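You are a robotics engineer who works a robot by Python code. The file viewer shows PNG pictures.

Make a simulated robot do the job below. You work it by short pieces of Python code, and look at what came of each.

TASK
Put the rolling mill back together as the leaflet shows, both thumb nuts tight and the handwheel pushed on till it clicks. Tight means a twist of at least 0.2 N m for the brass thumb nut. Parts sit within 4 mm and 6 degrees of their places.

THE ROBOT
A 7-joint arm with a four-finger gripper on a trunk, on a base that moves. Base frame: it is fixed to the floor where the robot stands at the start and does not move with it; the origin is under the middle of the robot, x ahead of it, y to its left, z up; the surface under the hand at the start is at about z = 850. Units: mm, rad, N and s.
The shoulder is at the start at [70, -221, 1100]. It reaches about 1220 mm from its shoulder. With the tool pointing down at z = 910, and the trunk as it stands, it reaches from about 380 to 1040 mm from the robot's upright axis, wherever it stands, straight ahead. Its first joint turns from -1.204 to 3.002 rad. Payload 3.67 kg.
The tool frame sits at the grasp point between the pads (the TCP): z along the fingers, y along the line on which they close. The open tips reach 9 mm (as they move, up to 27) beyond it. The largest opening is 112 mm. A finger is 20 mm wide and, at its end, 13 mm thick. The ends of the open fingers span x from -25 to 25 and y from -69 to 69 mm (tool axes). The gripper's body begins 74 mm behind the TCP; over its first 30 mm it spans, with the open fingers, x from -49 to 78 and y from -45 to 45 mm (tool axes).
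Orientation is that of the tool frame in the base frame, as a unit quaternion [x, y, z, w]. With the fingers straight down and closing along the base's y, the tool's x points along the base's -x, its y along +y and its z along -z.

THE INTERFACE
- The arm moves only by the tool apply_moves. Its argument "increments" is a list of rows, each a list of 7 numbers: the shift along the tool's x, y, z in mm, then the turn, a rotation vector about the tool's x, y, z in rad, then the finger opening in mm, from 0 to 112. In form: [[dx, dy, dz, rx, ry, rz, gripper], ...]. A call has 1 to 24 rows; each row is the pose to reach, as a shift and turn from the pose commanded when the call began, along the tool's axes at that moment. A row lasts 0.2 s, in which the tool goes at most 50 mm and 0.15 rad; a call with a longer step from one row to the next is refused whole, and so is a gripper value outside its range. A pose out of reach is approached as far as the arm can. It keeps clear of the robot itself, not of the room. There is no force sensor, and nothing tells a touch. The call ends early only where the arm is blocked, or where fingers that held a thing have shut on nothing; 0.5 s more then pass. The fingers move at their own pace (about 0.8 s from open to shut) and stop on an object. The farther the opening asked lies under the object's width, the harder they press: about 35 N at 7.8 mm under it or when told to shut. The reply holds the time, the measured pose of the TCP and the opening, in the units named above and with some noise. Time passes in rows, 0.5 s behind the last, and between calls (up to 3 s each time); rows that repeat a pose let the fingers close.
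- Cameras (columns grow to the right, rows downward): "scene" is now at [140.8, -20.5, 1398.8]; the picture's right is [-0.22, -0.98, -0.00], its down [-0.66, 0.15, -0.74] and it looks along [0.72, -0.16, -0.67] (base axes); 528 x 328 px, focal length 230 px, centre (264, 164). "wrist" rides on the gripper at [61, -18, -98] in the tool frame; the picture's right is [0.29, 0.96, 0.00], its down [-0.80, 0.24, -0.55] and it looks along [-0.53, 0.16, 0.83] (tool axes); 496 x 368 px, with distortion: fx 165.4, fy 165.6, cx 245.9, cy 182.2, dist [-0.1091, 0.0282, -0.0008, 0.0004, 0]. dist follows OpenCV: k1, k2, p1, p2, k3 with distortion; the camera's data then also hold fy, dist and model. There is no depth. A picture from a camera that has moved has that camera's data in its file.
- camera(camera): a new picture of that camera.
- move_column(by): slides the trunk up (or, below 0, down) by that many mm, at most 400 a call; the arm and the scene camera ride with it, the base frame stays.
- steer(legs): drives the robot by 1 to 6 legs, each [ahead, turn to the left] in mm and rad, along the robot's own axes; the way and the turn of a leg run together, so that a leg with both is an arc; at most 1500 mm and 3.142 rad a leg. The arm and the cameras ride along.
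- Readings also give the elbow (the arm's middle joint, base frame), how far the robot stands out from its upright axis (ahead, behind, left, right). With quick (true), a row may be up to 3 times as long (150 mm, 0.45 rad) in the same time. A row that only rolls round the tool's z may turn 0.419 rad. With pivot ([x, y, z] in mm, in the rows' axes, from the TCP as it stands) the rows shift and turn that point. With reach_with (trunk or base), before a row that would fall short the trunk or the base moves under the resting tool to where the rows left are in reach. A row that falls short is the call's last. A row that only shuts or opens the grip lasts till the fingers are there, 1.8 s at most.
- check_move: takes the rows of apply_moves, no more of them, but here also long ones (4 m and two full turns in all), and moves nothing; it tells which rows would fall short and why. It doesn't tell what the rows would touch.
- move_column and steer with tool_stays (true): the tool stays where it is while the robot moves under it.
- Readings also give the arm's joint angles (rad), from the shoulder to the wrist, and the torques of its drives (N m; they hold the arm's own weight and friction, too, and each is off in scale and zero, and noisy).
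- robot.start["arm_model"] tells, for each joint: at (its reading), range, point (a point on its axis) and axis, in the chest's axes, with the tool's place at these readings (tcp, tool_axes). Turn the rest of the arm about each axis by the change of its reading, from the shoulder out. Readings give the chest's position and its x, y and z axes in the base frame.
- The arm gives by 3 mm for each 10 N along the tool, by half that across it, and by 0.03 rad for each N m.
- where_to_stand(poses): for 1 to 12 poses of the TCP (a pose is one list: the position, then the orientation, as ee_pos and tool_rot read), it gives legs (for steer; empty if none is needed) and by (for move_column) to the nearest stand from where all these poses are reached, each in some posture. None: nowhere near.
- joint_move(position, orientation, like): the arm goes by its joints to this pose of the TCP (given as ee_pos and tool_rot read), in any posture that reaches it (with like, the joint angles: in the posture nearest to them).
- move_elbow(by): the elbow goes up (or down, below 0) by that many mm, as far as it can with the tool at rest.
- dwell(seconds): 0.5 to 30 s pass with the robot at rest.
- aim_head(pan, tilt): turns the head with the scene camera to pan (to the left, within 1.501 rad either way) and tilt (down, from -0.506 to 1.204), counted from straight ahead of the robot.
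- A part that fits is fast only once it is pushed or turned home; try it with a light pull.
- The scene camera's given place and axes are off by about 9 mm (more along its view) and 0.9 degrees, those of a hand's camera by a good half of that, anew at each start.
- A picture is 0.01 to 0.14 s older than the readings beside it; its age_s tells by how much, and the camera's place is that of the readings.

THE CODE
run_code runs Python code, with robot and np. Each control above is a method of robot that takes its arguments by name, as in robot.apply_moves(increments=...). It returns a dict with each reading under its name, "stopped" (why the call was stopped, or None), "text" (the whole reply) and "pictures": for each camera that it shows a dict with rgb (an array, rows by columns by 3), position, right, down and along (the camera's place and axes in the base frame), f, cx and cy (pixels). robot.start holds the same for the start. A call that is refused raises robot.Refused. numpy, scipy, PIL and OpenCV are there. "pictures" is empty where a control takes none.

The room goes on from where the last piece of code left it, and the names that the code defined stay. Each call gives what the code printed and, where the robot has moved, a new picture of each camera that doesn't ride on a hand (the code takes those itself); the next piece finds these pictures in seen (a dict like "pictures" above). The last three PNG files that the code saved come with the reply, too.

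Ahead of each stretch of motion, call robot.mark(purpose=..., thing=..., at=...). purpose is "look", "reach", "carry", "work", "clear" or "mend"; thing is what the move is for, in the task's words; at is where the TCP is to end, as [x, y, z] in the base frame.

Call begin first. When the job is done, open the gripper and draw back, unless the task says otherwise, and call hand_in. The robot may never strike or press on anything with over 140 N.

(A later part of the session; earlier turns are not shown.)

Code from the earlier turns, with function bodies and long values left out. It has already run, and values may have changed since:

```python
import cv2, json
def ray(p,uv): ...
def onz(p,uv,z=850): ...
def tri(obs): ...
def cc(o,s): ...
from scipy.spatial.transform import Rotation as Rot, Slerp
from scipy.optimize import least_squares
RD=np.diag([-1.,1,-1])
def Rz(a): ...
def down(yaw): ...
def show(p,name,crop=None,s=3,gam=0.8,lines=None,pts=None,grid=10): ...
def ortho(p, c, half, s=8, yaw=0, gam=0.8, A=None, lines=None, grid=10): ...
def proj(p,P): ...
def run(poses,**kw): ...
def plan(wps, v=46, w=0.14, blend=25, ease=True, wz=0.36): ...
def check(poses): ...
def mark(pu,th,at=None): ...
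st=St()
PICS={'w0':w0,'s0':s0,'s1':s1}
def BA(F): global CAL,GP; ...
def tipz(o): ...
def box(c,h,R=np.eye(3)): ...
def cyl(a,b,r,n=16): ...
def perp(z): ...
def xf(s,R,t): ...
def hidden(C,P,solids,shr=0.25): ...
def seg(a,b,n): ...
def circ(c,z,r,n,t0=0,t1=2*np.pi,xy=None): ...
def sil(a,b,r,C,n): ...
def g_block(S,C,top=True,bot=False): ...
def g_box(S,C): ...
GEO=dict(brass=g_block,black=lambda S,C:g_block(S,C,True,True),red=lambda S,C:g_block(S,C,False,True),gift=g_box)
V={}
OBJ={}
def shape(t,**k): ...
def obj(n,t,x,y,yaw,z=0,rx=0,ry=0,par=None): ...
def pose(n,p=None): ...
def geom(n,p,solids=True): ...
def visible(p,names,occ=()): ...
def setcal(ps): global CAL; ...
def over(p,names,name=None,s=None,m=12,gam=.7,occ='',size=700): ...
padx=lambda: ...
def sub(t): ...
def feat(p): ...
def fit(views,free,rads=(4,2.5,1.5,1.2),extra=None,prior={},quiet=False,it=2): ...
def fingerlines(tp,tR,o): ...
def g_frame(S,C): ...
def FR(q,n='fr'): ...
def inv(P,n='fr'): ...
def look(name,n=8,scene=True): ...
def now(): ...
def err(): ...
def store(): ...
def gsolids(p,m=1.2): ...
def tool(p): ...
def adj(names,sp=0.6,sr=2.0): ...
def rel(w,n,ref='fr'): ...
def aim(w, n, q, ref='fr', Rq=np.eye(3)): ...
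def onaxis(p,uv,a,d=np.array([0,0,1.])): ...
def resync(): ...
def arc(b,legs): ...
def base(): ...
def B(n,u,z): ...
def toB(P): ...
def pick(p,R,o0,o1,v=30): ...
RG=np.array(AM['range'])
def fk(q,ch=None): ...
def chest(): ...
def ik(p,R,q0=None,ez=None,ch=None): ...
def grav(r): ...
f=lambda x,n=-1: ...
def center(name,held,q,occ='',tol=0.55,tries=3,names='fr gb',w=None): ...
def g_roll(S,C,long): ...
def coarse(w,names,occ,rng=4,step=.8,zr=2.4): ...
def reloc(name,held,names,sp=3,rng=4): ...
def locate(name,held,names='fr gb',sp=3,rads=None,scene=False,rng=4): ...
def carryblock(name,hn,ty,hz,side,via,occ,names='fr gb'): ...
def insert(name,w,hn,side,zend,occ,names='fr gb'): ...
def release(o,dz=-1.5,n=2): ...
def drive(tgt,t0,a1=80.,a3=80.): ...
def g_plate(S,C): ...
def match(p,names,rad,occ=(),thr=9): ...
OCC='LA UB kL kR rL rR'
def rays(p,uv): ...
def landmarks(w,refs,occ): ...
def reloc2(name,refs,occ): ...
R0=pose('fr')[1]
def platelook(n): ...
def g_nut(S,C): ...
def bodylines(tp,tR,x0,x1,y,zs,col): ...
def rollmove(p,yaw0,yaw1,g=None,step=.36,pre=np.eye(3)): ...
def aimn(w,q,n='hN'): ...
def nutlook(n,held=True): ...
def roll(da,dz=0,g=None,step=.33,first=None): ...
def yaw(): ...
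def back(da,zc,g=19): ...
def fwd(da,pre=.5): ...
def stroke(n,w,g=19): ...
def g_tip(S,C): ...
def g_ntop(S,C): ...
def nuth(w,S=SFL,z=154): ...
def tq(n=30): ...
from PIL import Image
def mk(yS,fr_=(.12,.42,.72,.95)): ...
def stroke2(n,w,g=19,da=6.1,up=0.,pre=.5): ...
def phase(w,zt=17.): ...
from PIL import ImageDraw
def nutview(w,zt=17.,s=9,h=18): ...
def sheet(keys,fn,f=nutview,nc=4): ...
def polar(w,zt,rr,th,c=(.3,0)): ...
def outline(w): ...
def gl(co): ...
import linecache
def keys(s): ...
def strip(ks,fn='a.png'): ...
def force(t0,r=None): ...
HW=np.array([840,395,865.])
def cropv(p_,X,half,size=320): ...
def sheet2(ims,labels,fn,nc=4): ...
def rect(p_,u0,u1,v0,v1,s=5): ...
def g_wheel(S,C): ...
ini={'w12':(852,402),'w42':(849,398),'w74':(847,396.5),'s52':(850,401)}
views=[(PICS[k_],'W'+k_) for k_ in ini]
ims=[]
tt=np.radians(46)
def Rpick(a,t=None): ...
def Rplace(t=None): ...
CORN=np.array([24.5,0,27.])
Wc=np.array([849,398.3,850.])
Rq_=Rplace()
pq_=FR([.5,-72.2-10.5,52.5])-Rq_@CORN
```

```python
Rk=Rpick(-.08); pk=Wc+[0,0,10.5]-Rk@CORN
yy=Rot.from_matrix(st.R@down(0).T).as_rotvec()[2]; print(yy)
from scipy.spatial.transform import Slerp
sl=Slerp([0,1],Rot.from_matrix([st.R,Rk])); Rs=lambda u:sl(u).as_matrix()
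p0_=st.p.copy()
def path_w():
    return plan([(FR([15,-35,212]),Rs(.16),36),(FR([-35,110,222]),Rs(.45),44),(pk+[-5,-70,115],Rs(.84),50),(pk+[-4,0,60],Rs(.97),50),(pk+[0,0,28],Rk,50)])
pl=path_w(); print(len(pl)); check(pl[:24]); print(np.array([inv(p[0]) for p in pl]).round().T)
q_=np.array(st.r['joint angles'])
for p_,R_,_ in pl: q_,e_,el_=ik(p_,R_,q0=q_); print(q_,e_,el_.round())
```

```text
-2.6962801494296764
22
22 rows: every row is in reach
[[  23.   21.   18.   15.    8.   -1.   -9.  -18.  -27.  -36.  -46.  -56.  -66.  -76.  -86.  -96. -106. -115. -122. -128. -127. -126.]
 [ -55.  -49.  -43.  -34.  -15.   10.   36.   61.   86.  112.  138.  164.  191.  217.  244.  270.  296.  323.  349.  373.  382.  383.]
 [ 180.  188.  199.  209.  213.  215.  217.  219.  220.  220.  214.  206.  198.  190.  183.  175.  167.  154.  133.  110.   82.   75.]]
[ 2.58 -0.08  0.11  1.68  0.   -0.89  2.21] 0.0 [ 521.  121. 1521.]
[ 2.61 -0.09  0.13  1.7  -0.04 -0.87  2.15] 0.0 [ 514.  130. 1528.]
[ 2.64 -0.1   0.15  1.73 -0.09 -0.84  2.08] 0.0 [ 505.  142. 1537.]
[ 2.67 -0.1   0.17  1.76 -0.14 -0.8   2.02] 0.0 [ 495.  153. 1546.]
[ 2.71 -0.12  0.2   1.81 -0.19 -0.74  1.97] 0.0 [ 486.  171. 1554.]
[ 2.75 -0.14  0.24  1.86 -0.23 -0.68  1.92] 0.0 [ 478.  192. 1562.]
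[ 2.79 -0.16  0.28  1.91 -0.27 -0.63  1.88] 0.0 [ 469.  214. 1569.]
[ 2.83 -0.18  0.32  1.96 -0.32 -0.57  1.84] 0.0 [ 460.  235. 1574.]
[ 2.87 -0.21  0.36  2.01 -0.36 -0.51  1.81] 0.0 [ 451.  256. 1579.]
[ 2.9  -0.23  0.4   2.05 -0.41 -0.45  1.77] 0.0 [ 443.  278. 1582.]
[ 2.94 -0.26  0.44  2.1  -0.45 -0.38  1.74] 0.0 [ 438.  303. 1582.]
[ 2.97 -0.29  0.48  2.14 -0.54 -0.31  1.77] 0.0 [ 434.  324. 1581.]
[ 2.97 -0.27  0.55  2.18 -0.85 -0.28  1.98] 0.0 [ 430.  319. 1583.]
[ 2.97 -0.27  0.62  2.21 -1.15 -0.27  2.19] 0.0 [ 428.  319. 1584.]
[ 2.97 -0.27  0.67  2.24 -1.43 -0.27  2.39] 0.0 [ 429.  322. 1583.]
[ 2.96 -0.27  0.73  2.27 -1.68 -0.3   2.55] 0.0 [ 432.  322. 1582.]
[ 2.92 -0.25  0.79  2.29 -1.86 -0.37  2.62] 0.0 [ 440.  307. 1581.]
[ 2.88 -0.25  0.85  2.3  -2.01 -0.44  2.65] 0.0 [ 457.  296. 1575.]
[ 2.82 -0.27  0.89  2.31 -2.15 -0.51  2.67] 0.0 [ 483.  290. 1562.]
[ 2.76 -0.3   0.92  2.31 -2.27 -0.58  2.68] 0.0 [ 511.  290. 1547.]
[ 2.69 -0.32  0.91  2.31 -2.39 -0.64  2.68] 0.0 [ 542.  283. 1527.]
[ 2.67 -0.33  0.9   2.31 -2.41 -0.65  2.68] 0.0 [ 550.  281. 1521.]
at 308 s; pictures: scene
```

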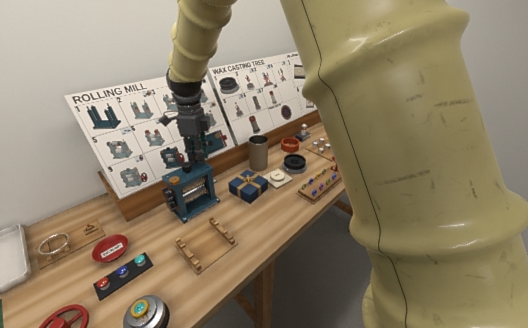

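```python
mark('clear','brass thumb nut',st.p+[0,0,20])
run([(st.p,st.R,33),(st.p+[0,0,6],st.R,33),(st.p+[0,0,20],Rs(.03),33)])
mark('reach','handwheel',pk)
pl=plan([(FR([12,-25,222]),Rs(.16),38),(FR([-35,110,228]),Rs(.45),44),(pk+[-5,-70,118],Rs(.84),50),(pk+[-4,0,62],Rs(.97),50),(pk+[0,0,28],Rk,50)])
run(pl); print(st.r['elbow'],st.r['chest axes'])
w=look('89'); fit([(w,'WH')],'WH'); over(w,'WH','a.png',size=900); show(w,'b.png',None,2)
```

```text
t 308.9 pos [ 876.3  -61.  1048.3] err [-0.02  3.1   0.11] rerr(mrad) [ 3.25  3.66 -0.79] open 33.0 stopped None
   q [ 2.61 -0.08  0.12  1.67 -0.01 -0.91  2.17] tau [46.79  3.04  1.06 -6.48 -0.11  0.3   0.31]
t 316.0 pos [847.7 400.9 926.4] err [1.1  2.41 1.52] rerr(mrad) [ 0.78  0.92 -8.77] open 49.6 stopped None
   q [ 2.4  -0.14  1.02  2.31 -2.27 -0.9   2.33] tau [34.9  11.65  8.87 -0.97 -0.73 -0.26  0.41]
[595.3, 141.5, 1463.4] [[0.8227, -0.5685, -0.0002], [0.5685, 0.8227, 0.0001], [0.0001, -0.0002, 1.0]]
look 89 tool [846.52 399.89 925.19] err [-0.08  1.4   0.31] rerr [ 1.11  0.57 -3.07]
n 190 med 0.327
WH.x 852.59(0.06)  WH.y 399.64(0.06)  WH.yaw -86.04(4.21)
at 316 s; pictures: scene, a.png, b.png
```

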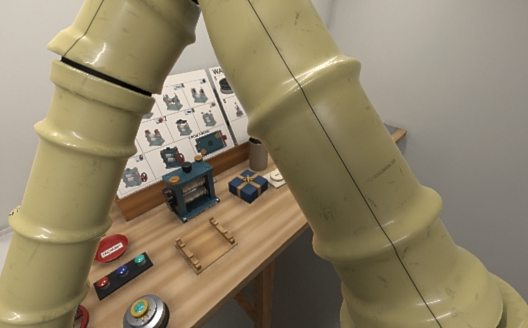

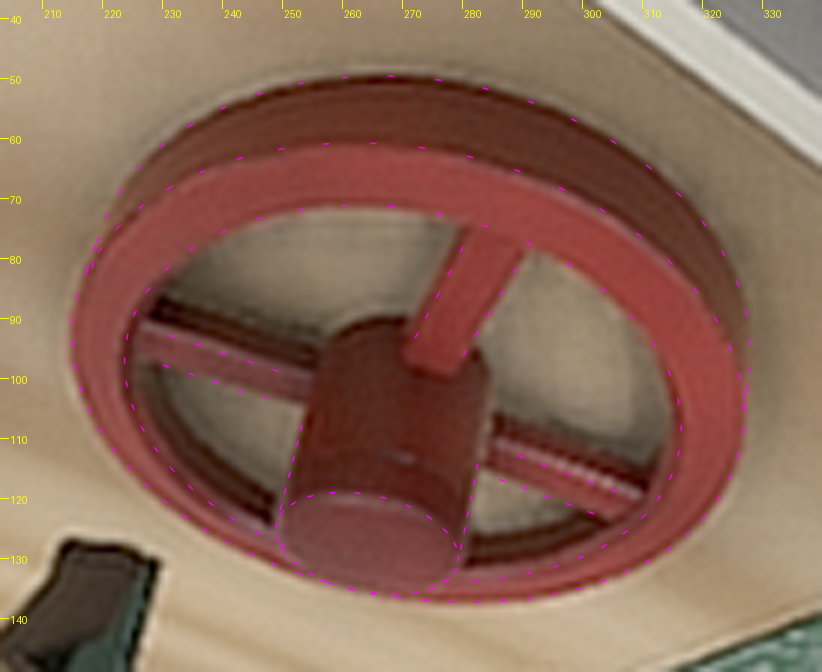

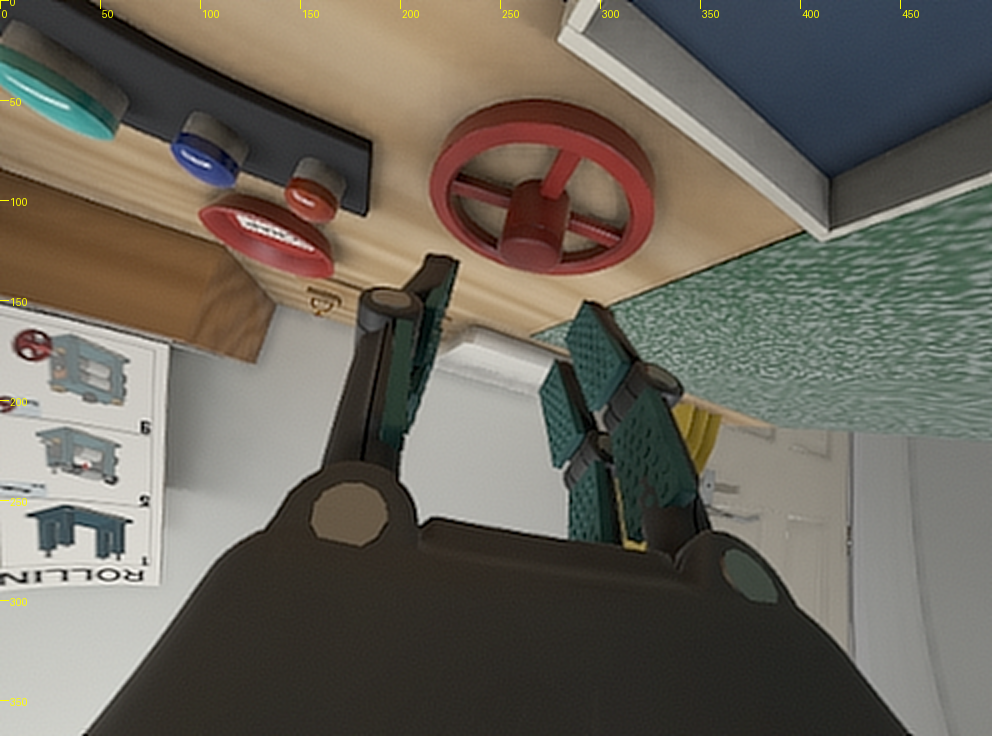

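```python
fit([(w89,'WH')]+views,'WH WH:z wheel:ri,h,r,H,s,hs '+' '.join('W'+k_ for k_ in ini),rads=(2,1.5,1.2))
keep=dict(V); fit([(w89,'WH')],'WH WH:z,rx,ry',rads=(1.5,1.2)); V.update(keep)
tp_,tR_=tool(w89)
def ontooly(w,uv,y):
    tp,tR=tool(w); o=(w['position']-tp)@tR; d=ray(w,uv)@tR; return o+d*(y-o[1])/d[1]
for uv in [(584,301),(566,332),(603,403),(641,368),(555,362),(541,389),(560,460),(587,425)]: print(uv,ontooly(w89,np.array(uv)/2,25).round(1))
show(w89,'a.png',(255,135,355,245),9)
a_=cc((150,150),4); b_=cc((20,130),7)
for ob in [[(w89,(280,18)),(s52,a_(523,453)),(w76,b_(447,528))],[(w89,(411.5,120)),(s52,a_(378,436)),(w76,b_(205,513))]]:
    X_,e_=tri(ob); print(X_-[852.6,399.6,850],e_)
```

```text
n 938 med 0.2
WH.x 852.02(0.12)  WH.y 399.54(0.05)  WH.yaw -79.35(4.01)  WH.z 0.71(0.16)  wheel.ri 38.44(0.07)  wheel.h 9.60(0.10)  wheel.r 12.51(0.07)  wheel.H 27.15(0.16)  wheel.s 3.78(0.07)  wheel.hs 6.49(0.13)  Ww12.x 851.68(0.09)  Ww12.y 400.66(0.11)  Ww12.yaw -71.46(6.62)  Ww42.x 849.54(0.12)  Ww42.y 399.11(0.15)  Ww42.yaw -82.60(8.17)  Ww74.x 847.22(0.11)  Ww74.y 397.46(0.09)  Ww74.yaw -110.51(5.98)  Ws52.x 851.55(0.33)  Ws52.y 400.51(0.30)  Ws52.yaw -88.86(23.49)
n 196 med 0.185
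WH.x 852.01(0.16)  WH.y 399.50(0.06)  WH.yaw -79.95(3.72)  WH.z 0.71(0.12)  WH.rx -4.91(2.28)  WH.ry -0.73(2.27)
(584, 301) [23.9 25.  24.6]
(566, 332) [ 7.8 25.  27.5]
(603, 403) [ 12.9  25.  -24.4]
(641, 368) [ 29.7  25.  -30.1]
(555, 362) [-5.4 25.  23.5]
(541, 389) [-21.5  25.   24.1]
(560, 460) [-16.2  25.  -21.7]
(587, 425) [  3.1  25.  -23.6]
[-77.61 -11.92  24.19] [1.315837449036777, 1.1691833624669727, 2.4818191065733277]
[-53.99  76.82  24.97] [1.3060284506433748, 1.1705470750063025, 1.834150919035509]
at 316 s; pictures: a.png
```

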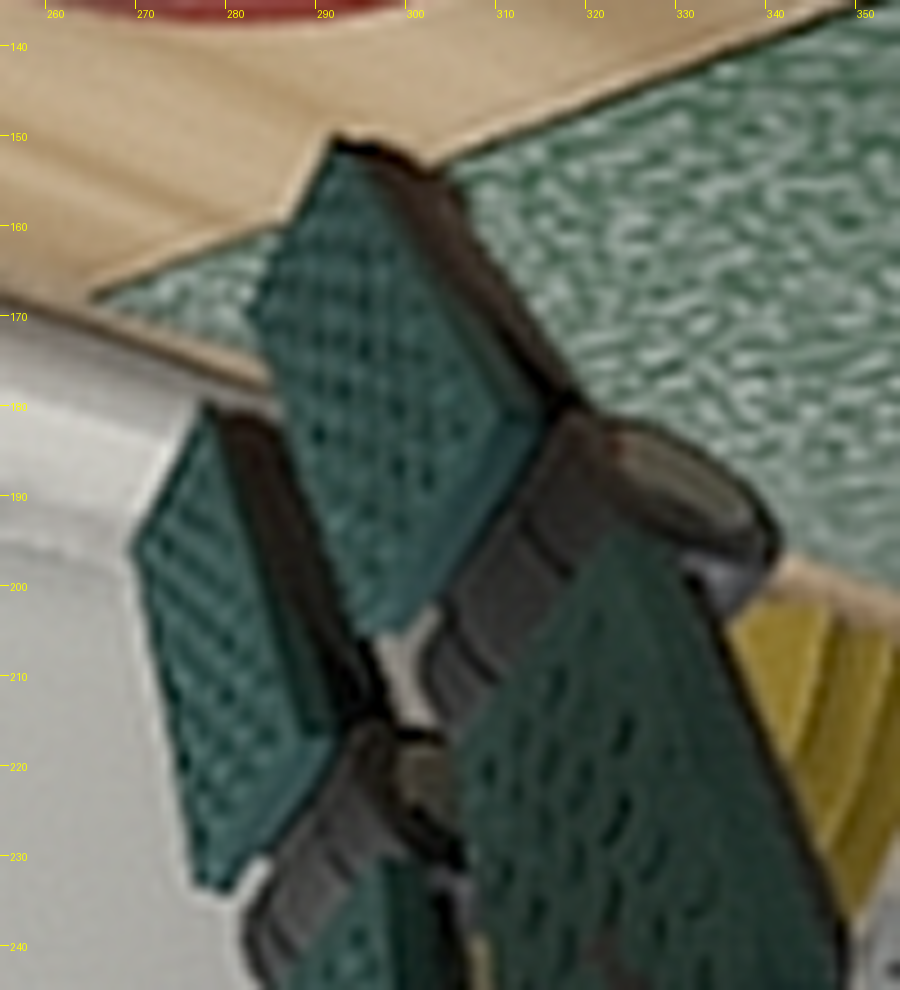

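```python
Wc=pose('WH')[0]; pk=Wc+[0,0,9.3]-Rk@CORN; p=w89['cp']+pk-tool(w89)[0]; print(pk,p)
mark('reach','handwheel',p)
run([(st.p+(p-st.p)*.15,Rk,40),(st.p+(p-st.p)*.5,Rk,38),(st.p+(p-st.p)*.85,Rk,38),(p,Rk,38),(p,Rk,12)])
w=look('90',scene=False); fit([(w,'WH')],'WH WH:z,rx,ry'); over(w,'WH','a.png',size=900); show(w,'b.png',None,2)
tp_,tR_=tool(w); print('corner in wheel',(tp_+tR_@CORN-pose('WH')[0])@pose('WH')[1])
```

```text
[849.62 399.73 896.35] [849.7  398.34 896.04]
t 317.6 pos [849.4 399.5 896.8] err [-0.3   1.16  0.76] rerr(mrad) [ 3.68  0.8  -5.37] open 25.9 stopped None
   q [ 2.35 -0.17  0.99  2.3  -2.33 -0.93  2.37] tau [37.4  11.16 10.61  0.73 -0.68 -0.23  0.33]
look 90 tool [849.63 399.56 897.4 ] err [-0.08  1.22  1.36] rerr [ 2.54  0.62 -3.63]
n 140 med 0.215
WH.x 851.93(0.18)  WH.y 399.31(0.07)  WH.yaw -81.20(4.55)  WH.z 1.14(0.10)  WH.rx -4.23(2.27)  WH.ry -0.75(3.25)
corner in wheel [0.07 0.1  9.92]
at 318 s; pictures: scene, a.png, b.png
```

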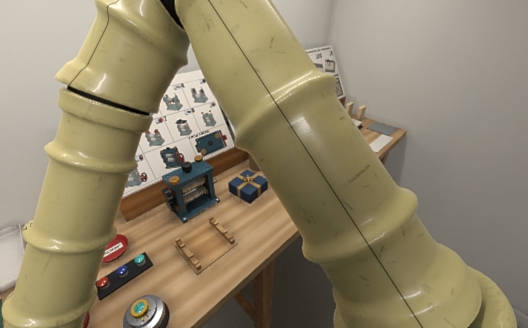

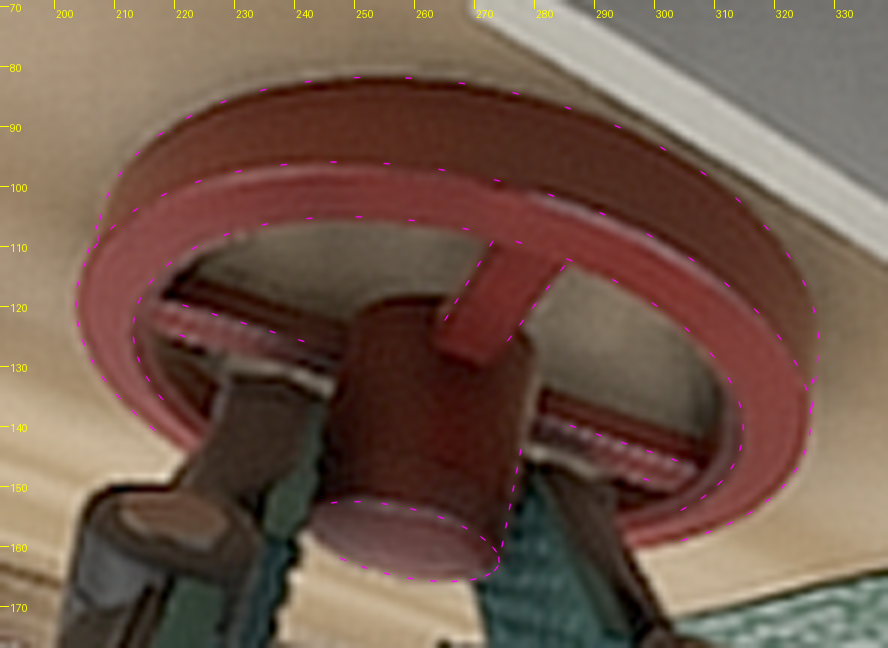

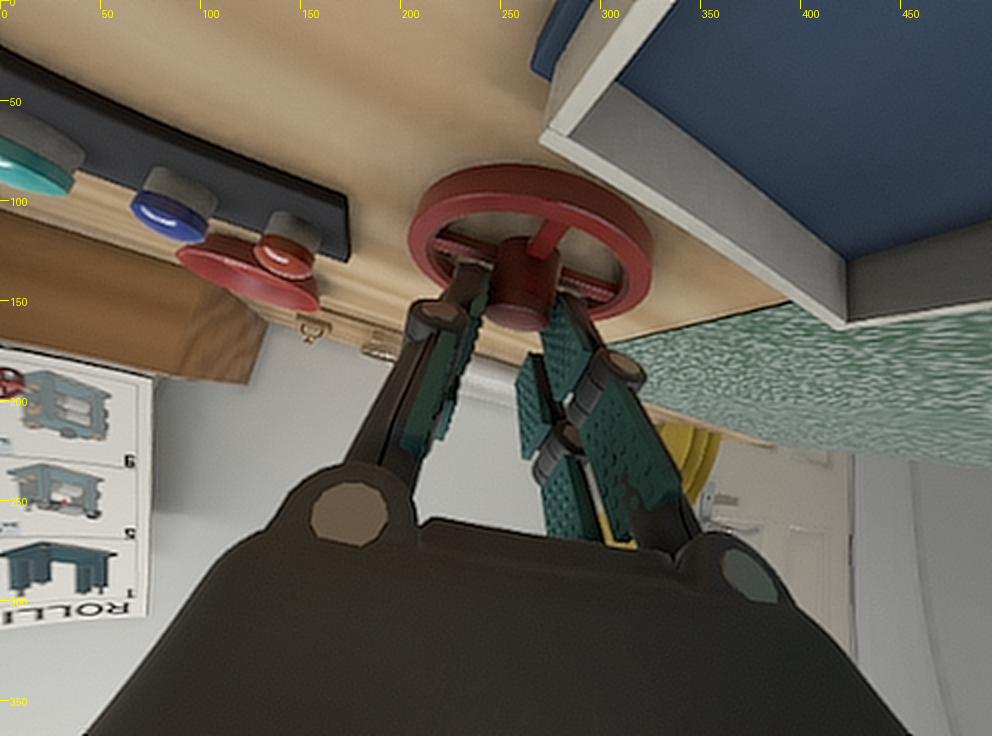

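```python
def inhand(n,src,w):
    t,R=pose(src,w); tp,tR=tool(w); tR=tR@RD; e=Rot.from_matrix(tR.T@R).as_euler('ZXY'); q=(t-tp)@tR
    obj(n,OBJ[src][0],q[0],q[1],e[0],z=q[2],rx=e[1],ry=e[2],par='tool'); print(n,q,e)
inhand('hW','WH',w90)
bt=np.array([*FR([-685,-130,0])[:2],-.45]); b0=np.array(base()); print(bt,toB([*bt[:2],0]),b0,toB([*b0[:2],0]))
pre=FR([-40,-160,270]); Q_=Rz(b0[2]-bt[2])
pc=np.r_[b0[:2],0]+Q_@(pre-np.r_[bt[:2],0]); Rcar=Q_@Rplace(); print(pc,inv(pc))
sl=Slerp([0,1],Rot.from_matrix([Rk,Rcar])); print(np.linalg.norm(Rot.from_matrix(Rcar@Rk.T).as_rotvec()))
pl=plan([(st.p+[0,0,45],Rk,12),(st.p+[5,-60,160],Rs(.35),12),(FR([-30,160,262]),Rs(.75),12),(pc,Rcar,12)])
print(len(pl)); check(pl[:24]); print(np.array([inv(p[0]) for p in pl]).round().T)
q_=np.array(st.r['joint angles'])
for p_,R_,_ in pl[::2]: q_,e_,el_=ik(p_,R_,q0=q_); print(q_,e_,el_.round(),inv(fk(q_)[2][5]).round())
mk2=lambda z:[[80.,float(z[0])],[float(z[1]),0.],[80.,float(bt[2]-b0[2]-z[0])]]
z_=least_squares(lambda z:(arc(b0,mk2(z))-bt)[:2],[-1.4,500]).x; L=mk2(z_); print(L)
loc=Rz(-b0[2])@(pc-np.r_[b0[:2],0])
for i_ in range(3):
    for u_ in (.15,.3,.5,.75,1):
        bb=arc(b0,L[:i_]+[[L[i_][0]*u_,L[i_][1]*u_]]); print(toB([*bb[:2],0]).round(),inv(np.r_[bb[:2],0]+Rz(bb[2])@loc).round())
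```

```text
hW [-31.67  -0.17 -33.85] [ 0.01 -0.    0.8 ]
[172.84  50.84  -0.45] [152.06  96.63   0.  ] [313.  479.2  -0.6] [168.38 547.04   0.  ]
[ 889.43  188.25 1119.96] [-29.82 191.13 270.  ]
2.3012293345512917
20
20 rows: every row is in reach
[[-123. -123. -120. -117. -113. -110. -106. -101.  -92.  -81.  -70.  -59.  -49.  -38.  -31.  -30.  -30.  -30.  -30.  -30.]
 [ 383.  382.  374.  365.  355.  346.  336.  323.  301.  277.  252.  227.  203.  178.  165.  169.  177.  184.  190.  191.]
 [  54.   85.  110.  129.  149.  168.  187.  204.  215.  223.  231.  239.  248.  256.  262.  264.  266.  268.  270.  270.]]
[ 2.36 -0.16  0.99  2.3  -2.33 -0.92  2.36] 0.0 [ 614.  138. 1446.] [-280.  354.  208.]
[ 2.44 -0.06  1.05  2.29 -2.12 -0.82  2.28] 0.0 [ 566.  111. 1483.] [-267.  346.  273.]
[ 2.45  0.06  1.09  2.25 -1.83 -0.75  2.19] 0.0 [ 529.   61. 1489.] [-239.  325.  328.]
[ 2.41  0.18  1.15  2.19 -1.54 -0.76  2.08] 0.0 [ 502.    3. 1475.] [-210.  299.  379.]
[ 2.35  0.3   1.18  2.13 -1.32 -0.81  2.02] 0.0 [ 478.  -56. 1445.] [-173.  251.  414.]
[ 2.28  0.43  1.21  2.06 -1.14 -0.86  1.98] 0.0 [ 451. -110. 1407.] [-131.  185.  433.]
[ 2.22  0.52  1.23  1.98 -0.98 -0.92  1.98] 0.0 [ 425. -149. 1371.] [-93. 115. 446.]
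[ 2.17  0.59  1.24  1.9  -0.83 -0.97  2.02] 0.0 [ 407. -174. 1344.] [-63.  55. 452.]
[ 2.14  0.6   1.25  1.89 -0.72 -0.92  2.17] 0.0 [ 408. -179. 1334.] [-55.  45. 443.]
[ 2.13  0.61  1.24  1.89 -0.62 -0.85  2.32] 0.0 [ 407. -184. 1325.] [-53.  39. 431.]
[[80.0, -1.5114927182348277], [338.2913441785694, 0.0], [80.0, 1.6661646051128378]]
[179. 542.   0.] [-64.  47. 270.]
[189. 535.   0.] [-130.  -86.  270.]
[198. 522.   0.] [-261. -233.  270.]
[204. 503.   0.] [-476. -352.  270.]
[203. 483.   0.] [-720. -384.  270.]
[189. 434.   0.] [-734. -432.  270.]
[176. 385.   0.] [-748. -481.  270.]
[158. 320.   0.] [-767. -546.  270.]
[136. 238.   0.] [-790. -627.  270.]
[114. 157.   0.] [-814. -709.  270.]
[112. 145.   0.] [-655. -723.  270.]
[113. 133.   0.] [-497. -698.  270.]
[120. 118.   0.] [-305. -606.  270.]
[134. 104.   0.] [-126. -411.  270.]
[152.  97.   0.] [ -40. -160.  270.]
at 318 s; pictures: scene
```

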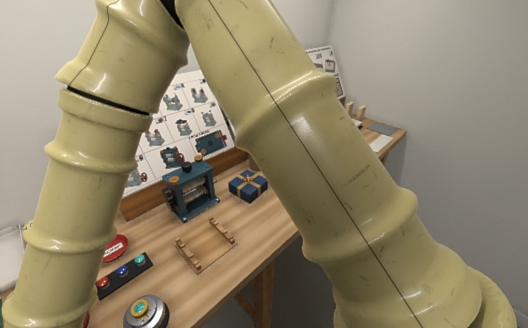

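```python
sheet2([Image.fromarray(PICS[k_]['rgb'].astype('uint8')).resize((660,430)) for k_ in ['s45','s46','w46','w47','w76','w78']],['s45','s46','w46','w47','w76','w78'],'a.png',2)
for k_ in ['w45','w46','w47','w49','w51','w52']:
    b_=PICS[k_]['base']; print(k_,b_,toB([b_[0],b_[1],0]),inv(PICS[k_]['tp']))
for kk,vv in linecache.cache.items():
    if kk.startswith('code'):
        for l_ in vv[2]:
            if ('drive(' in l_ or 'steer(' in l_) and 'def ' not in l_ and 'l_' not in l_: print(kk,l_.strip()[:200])
```

```text
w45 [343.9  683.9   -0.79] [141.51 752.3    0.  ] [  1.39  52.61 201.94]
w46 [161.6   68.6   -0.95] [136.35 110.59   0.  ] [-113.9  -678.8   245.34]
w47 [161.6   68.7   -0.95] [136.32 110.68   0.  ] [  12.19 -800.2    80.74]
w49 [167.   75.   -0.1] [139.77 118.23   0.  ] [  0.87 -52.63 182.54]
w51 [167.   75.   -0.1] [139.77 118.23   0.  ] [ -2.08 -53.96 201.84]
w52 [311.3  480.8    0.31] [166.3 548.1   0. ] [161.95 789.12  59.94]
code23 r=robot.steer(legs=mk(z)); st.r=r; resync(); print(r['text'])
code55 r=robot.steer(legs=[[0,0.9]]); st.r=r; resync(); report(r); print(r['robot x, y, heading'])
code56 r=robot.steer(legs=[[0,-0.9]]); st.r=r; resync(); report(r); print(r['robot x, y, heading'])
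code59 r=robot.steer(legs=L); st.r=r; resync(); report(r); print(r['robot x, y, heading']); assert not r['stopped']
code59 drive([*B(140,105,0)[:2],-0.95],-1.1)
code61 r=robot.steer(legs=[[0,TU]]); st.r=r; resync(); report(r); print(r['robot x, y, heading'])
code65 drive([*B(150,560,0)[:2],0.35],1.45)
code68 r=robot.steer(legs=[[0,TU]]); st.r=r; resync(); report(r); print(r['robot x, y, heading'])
at 318 s; pictures: a.png
```

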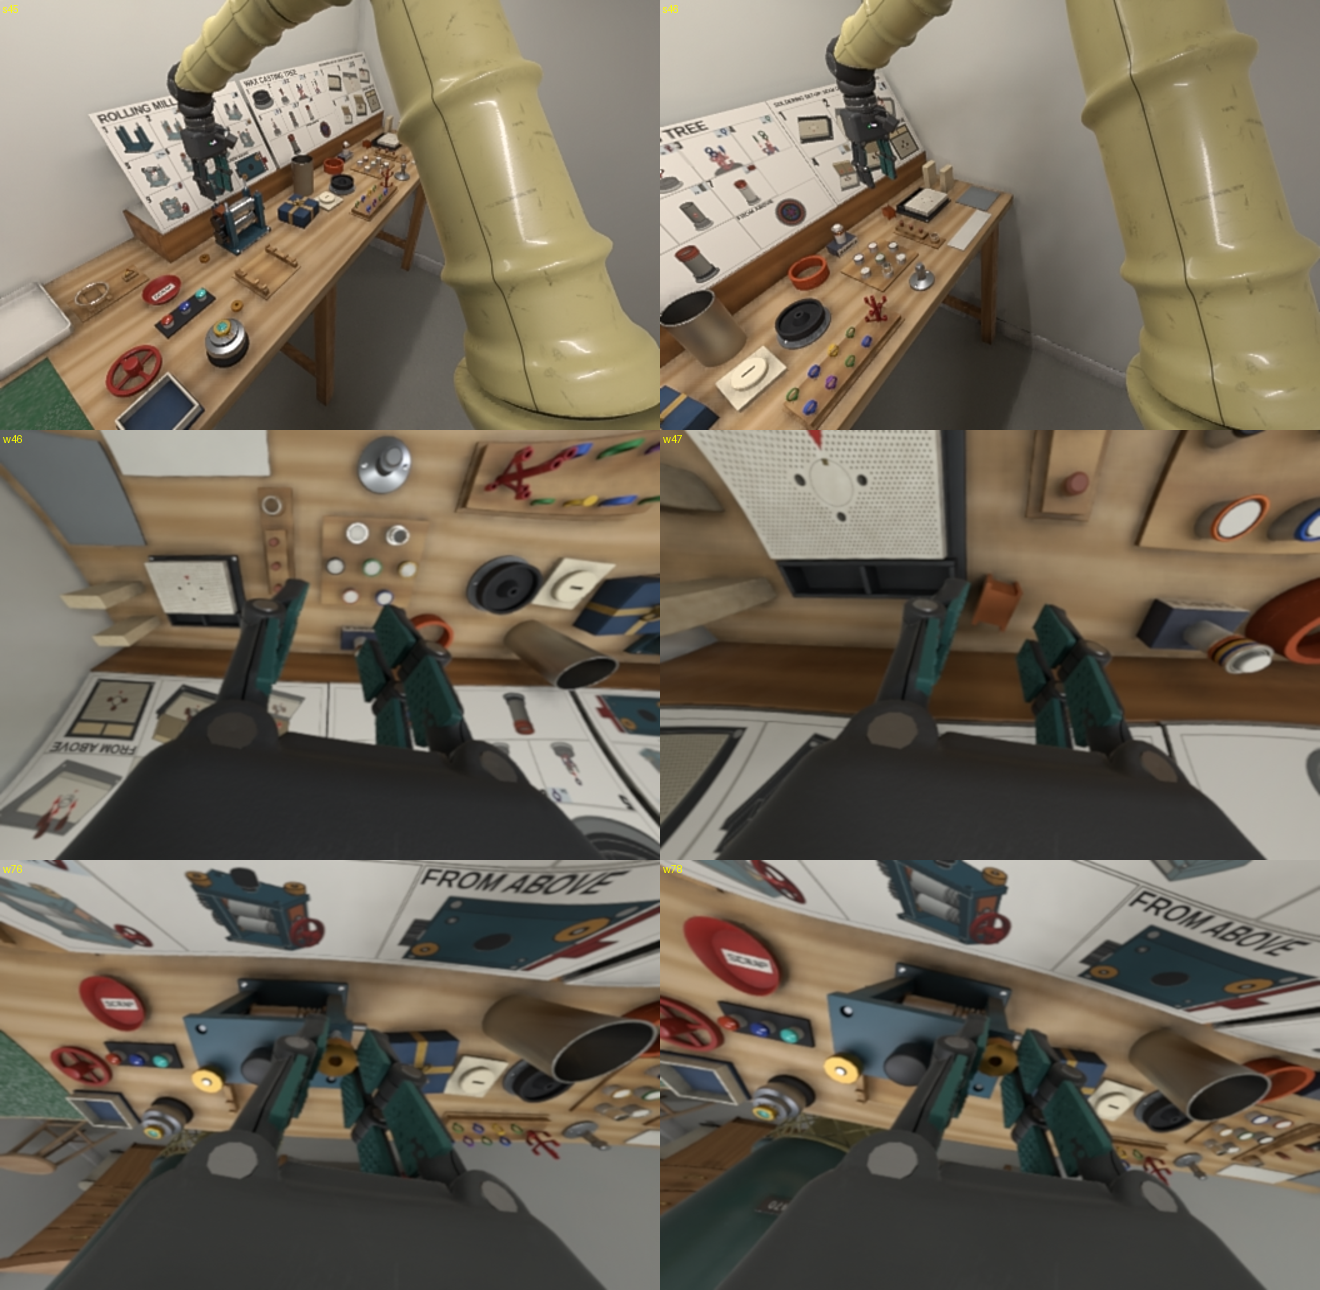

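```python
mark('carry','handwheel',FR([.5,-119,55]))
pl=plan([(st.p+[0,0,45],Rk,12,30),(st.p+[5,-45,140],Rs(.3),12),(FR([-65,258,248]),Rs(.66),12),(pc,Rcar,12)])
run(pl); print(st.r['elbow'],st.r['chest axes'])
w=look('91'); fit([(w,'hW')],'hW hW:z,rx,ry'); over(w,'hW','a.png',size=900); show(w,'b.png',None,2)
```

```text
t 322.1 pos [ 890.   189.8 1121.2] err [0.57 1.55 1.24] rerr(mrad) [-4.05 -4.1  -0.54] open 25.9 stopped None
   q [ 2.17  0.59  1.19  1.89 -0.55 -0.81  2.28] tau [51.81 -5.36 19.23 -2.36  0.47  1.22  0.21]
[401.9, -175.6, 1343.0] [[0.8227, -0.5685, -0.0004], [0.5685, 0.8227, 0.0003], [0.0002, -0.0004, 1.0]]
look 91 tool [ 890.82  189.1  1120.27] err [1.39 0.85 0.31] rerr [-4.39 -5.33  0.95]
n 130 med 0.304
hW.x -31.49(0.10)  hW.y 0.02(0.06)  hW.yaw 13.70(3.61)  hW.z -33.95(0.16)  hW.rx 5.58(4.01)  hW.ry 802.94(3.41)
at 322 s; pictures: scene, a.png, b.png
```

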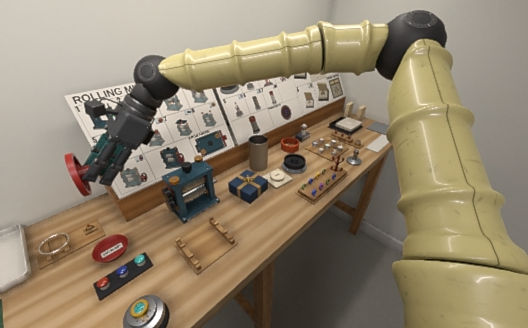

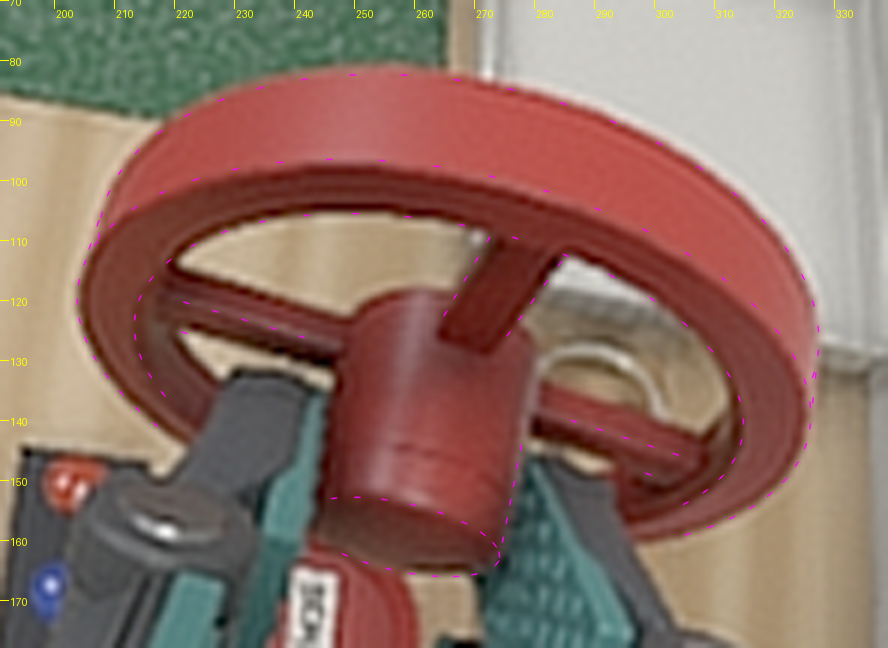

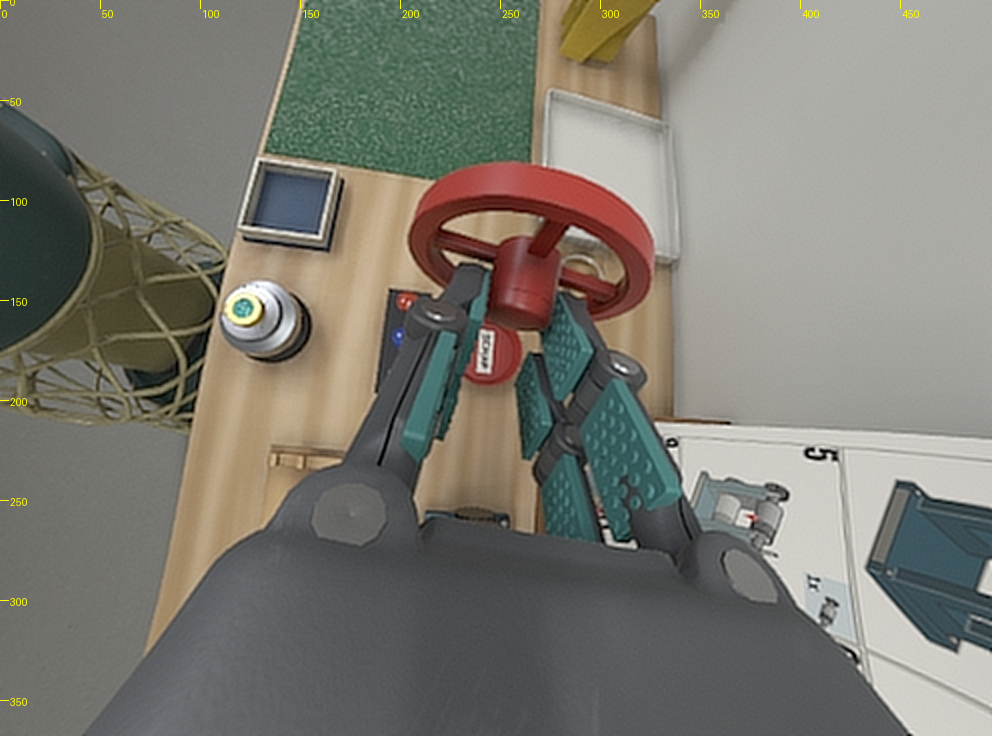

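```python
drive(bt,-1.3,a1=-25.,a3=40.)
print(st.r['chest axes'],inv(st.p))
w=look('92'); fit([(w,'hW')],'hW hW:z,rx,ry'); reloc('92','hW '+OCC+' N1','fr TP gb',rng=8)
over(w,'hW fr TP gb LA','a.png',size=1000,occ=OCC); show(w,'b.png',None,2)
```

```text
[[-25.0, -1.3050638345650045], [441.8379404189612, 0.0], [40.0, 1.4597357214430147]] [np.float64(155.36860816390836), np.float64(129.34202228466935), np.float64(152.06068883215045)]
t 331.5 pos [ 804.3 -133.7 1120.8] err [ 0.03  0.6  -0.22] rerr(mrad) [-0.36  0.36 -0.24] open 25.9 stopped None
   q [ 2.17  0.59  1.19  1.89 -0.55 -0.82  2.29] tau [50.94 -4.27 20.44 -2.41  0.66  1.37  0.31]
[185.1, 51.7, -0.439]
[[0.9072, -0.4206, -0.0005], [0.4206, 0.9072, 0.0005], [0.0003, -0.0007, 1.0]] [ -27.11 -142.46  271.06]
look 92 tool [ 804.27 -134.3  1121.02] err [-0. -0.  0.] rerr [-0. -0.  0.]
n 135 med 0.35
hW.x -31.23(0.10)  hW.y 0.04(0.07)  hW.yaw 9.17(3.35)  hW.z -33.42(0.18)  hW.rx 17.52(4.60)  hW.ry 807.61(3.12)
n 75 med 0.198
aw92.0 0.45(0.51)  aw92.1 0.25(0.65)  aw92.2 0.42(0.91)  aw92.3 0.10(2.15)  aw92.4 1.12(1.95)  aw92.5 0.60(1.64)
rel [-27.48 -96.41 269.24] [ 1213.8   1208.03 -1185.5 ]
at 332 s; pictures: scene, a.png, b.png
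```

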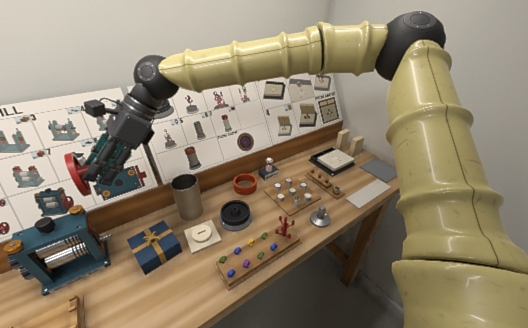

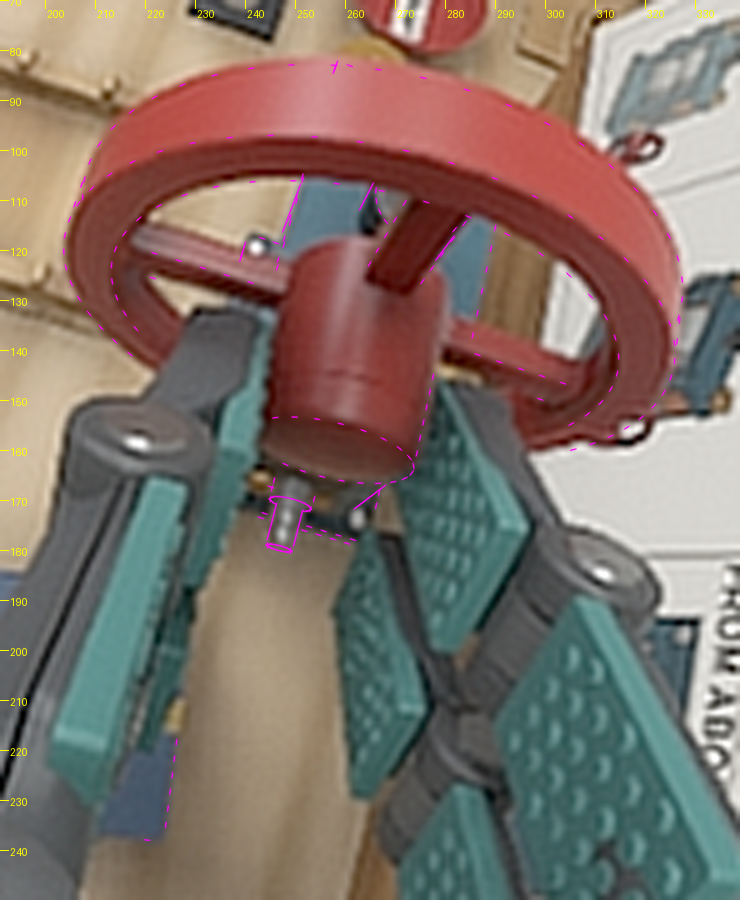

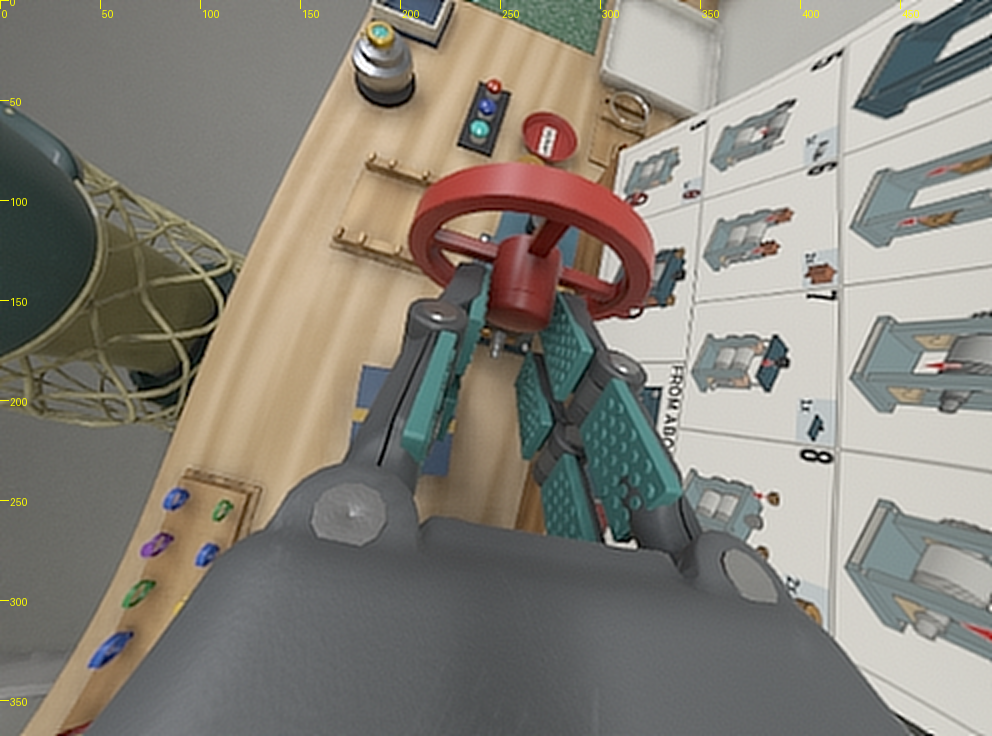

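```python
def ontoolx(w,uv,x):
    tp,tR=tool(w); o=(w['position']-tp)@tR; d=ray(w,uv)@tR; return o+d*(x-o[0])/d[0]
def toolplane(w,x=24.5,s=9):
    tp,tR=tool(w); Y,Z=np.meshgrid(np.arange(-50,50,1/s),np.arange(35,-60,-1/s)); P=tp+np.stack([0*Y+x,Y,Z],-1).reshape(-1,3)@tR.T
    uv=(proj(w,P)-.5).reshape(*Y.shape,2).astype('float32'); f_=np.asarray(w['f32'],'float32'); f_=f_/(255 if f_.max()>2 else 1)
    im=Image.fromarray((np.clip(cv2.remap(f_,uv[...,0],uv[...,1],cv2.INTER_CUBIC),0,1)**.7*255).astype('uint8')); d=ImageDraw.Draw(im)
    for y in range(-50,50,5):
        for z in range(35,-60,-5): d.ellipse([(y+50)*s-1,(35-z)*s-1,(y+50)*s+1,(35-z)*s+1],fill=(0,255,255) if y%10==0 and z%10==0 else (255,0,255))
        if y%10==0: d.text(((y+50)*s,2),str(y),fill=(255,255,0))
    for z in range(30,-60,-10): d.text((2,(35-z)*s),str(z),fill=(255,255,0))
    return im
toolplane(w92).save('a.png')
print(np.array([inv(FR([sx*49.7,sy*49.7,41.8],'gb')) for sx in (1,-1) for sy in (1,-1)]))
ims=[]
for k_ in ['w76','w84','w87','w49','w51','s92']:
    over(PICS[k_],'gb','t.png',size=450); ims.append(Image.open('t.png').convert('RGB').resize((450,450)))
sheet2(ims,['w76','w84','w87','w49','w51','s92'],'t.png',3)
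```

```text
[[ -26.49 -119.7    41.8 ]
 [ -13.35 -218.23   41.8 ]
 [-125.02 -132.84   41.8 ]
 [-111.88 -231.36   41.8 ]]
at 332 s; pictures: a.png, t.png
```

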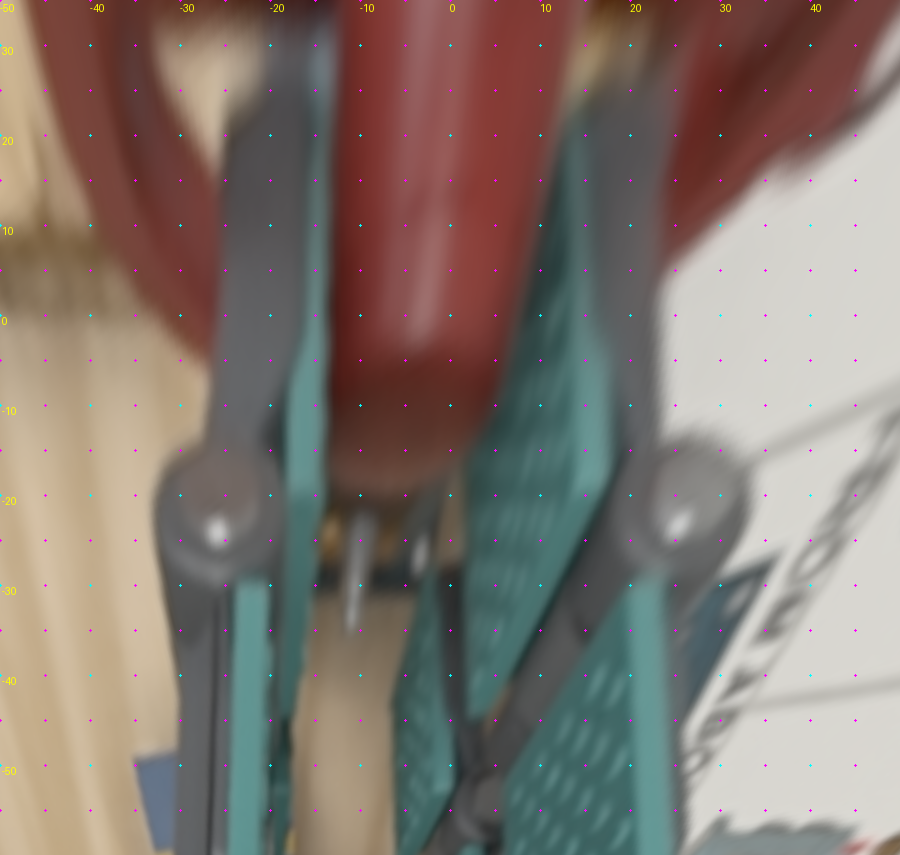

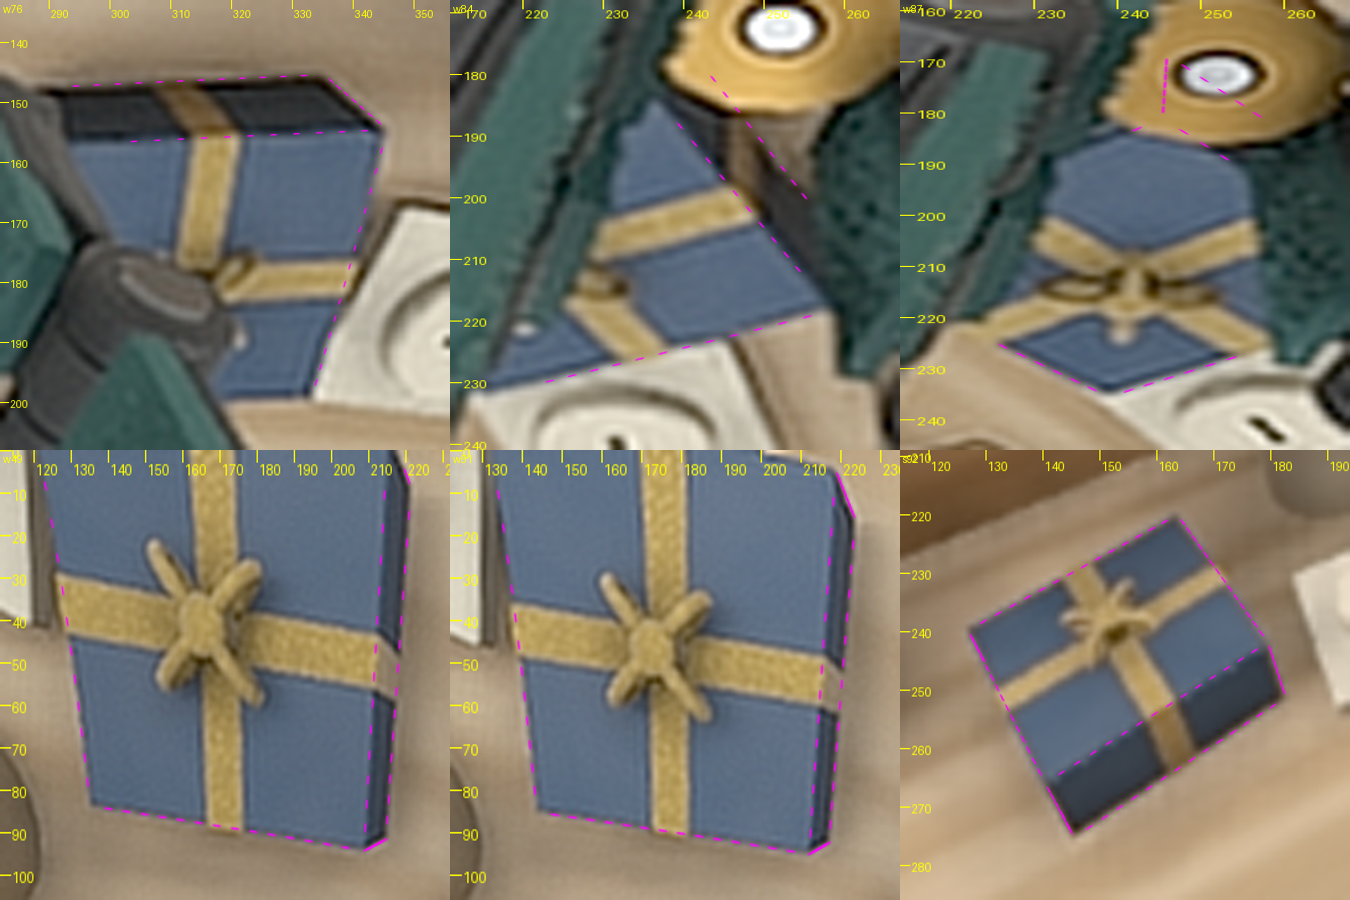

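```python
def g_flask(S,C):
    Zx=(0,0,1.); return np.concatenate([circ((0,0,S['h']),Zx,S['r'],40),circ((0,0,0),Zx,S['r'],40),sil((0,0,3),(0,0,S['h']-3),S['r'],C,14)]),[cyl((0,0,0),(0,0,S['h']-.3),S['r']-.3,32)]
GEO['flask']=g_flask; shape('flask',r=33,h=125); obj('FK','flask',800,-302,0)
fv=[(PICS[k_],'FK') for k_ in ['w76','w77','w78','w82','s92','s51','s72']]
fit(fv,'FK:x,y flask',rads=(5,3,2,1.5)); print(inv(pose('FK')[0]))
ims=[]
for k_ in ['w76','w82','s92']:
    over(PICS[k_],'FK','t.png',size=450); ims.append(Image.open('t.png').convert('RGB').resize((450,450)))
sheet2(ims,['w76','w82','s92'],'t.png',3)
def sideview(s_,w,y=0,s=3):
    tp,tR=tool(w); Z,X=np.meshgrid(np.arange(80,-290,-1/s),np.arange(110,-90,-1/s)); P=tp+np.stack([X,0*X+y,Z],-1).reshape(-1,3)@tR.T
    uv=(proj(s_,P)-.5).reshape(*X.shape,2).astype('float32'); f_=np.asarray(s_['f32'],'float32'); f_=f_/(255 if f_.max()>2 else 1)
    im=Image.fromarray((np.clip(cv2.remap(f_,uv[...,0],uv[...,1],cv2.INTER_CUBIC),0,1)**.6*255).astype('uint8')); d=ImageDraw.Draw(im)
    for z in range(80,-290,-10):
        for x in range(110,-90,-10): d.point([((80-z)*s,(110-x)*s)],fill=(255,0,0))
        if z%20==0: d.text(((80-z)*s,2),str(z),fill=(0,0,255))
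    for x in range(100,-90,-20): d.text((2,(110-x)*s),str(x),fill=(0,0,255))
    print('cam in tool',(s_['position']-tp)@tR)
    return im
sideview(s92,w92).save('a.png')
```

```text
n 576 med 0.462
FK.x 803.89(0.11)  FK.y -299.41(0.16)  flask.r 35.29(0.06)  flask.h 127.13(0.13)
[  15.97 -301.85    0.  ]
cam in tool [ 169.72 -516.13 -237.66]
at 332 s; pictures: t.png, a.png
```

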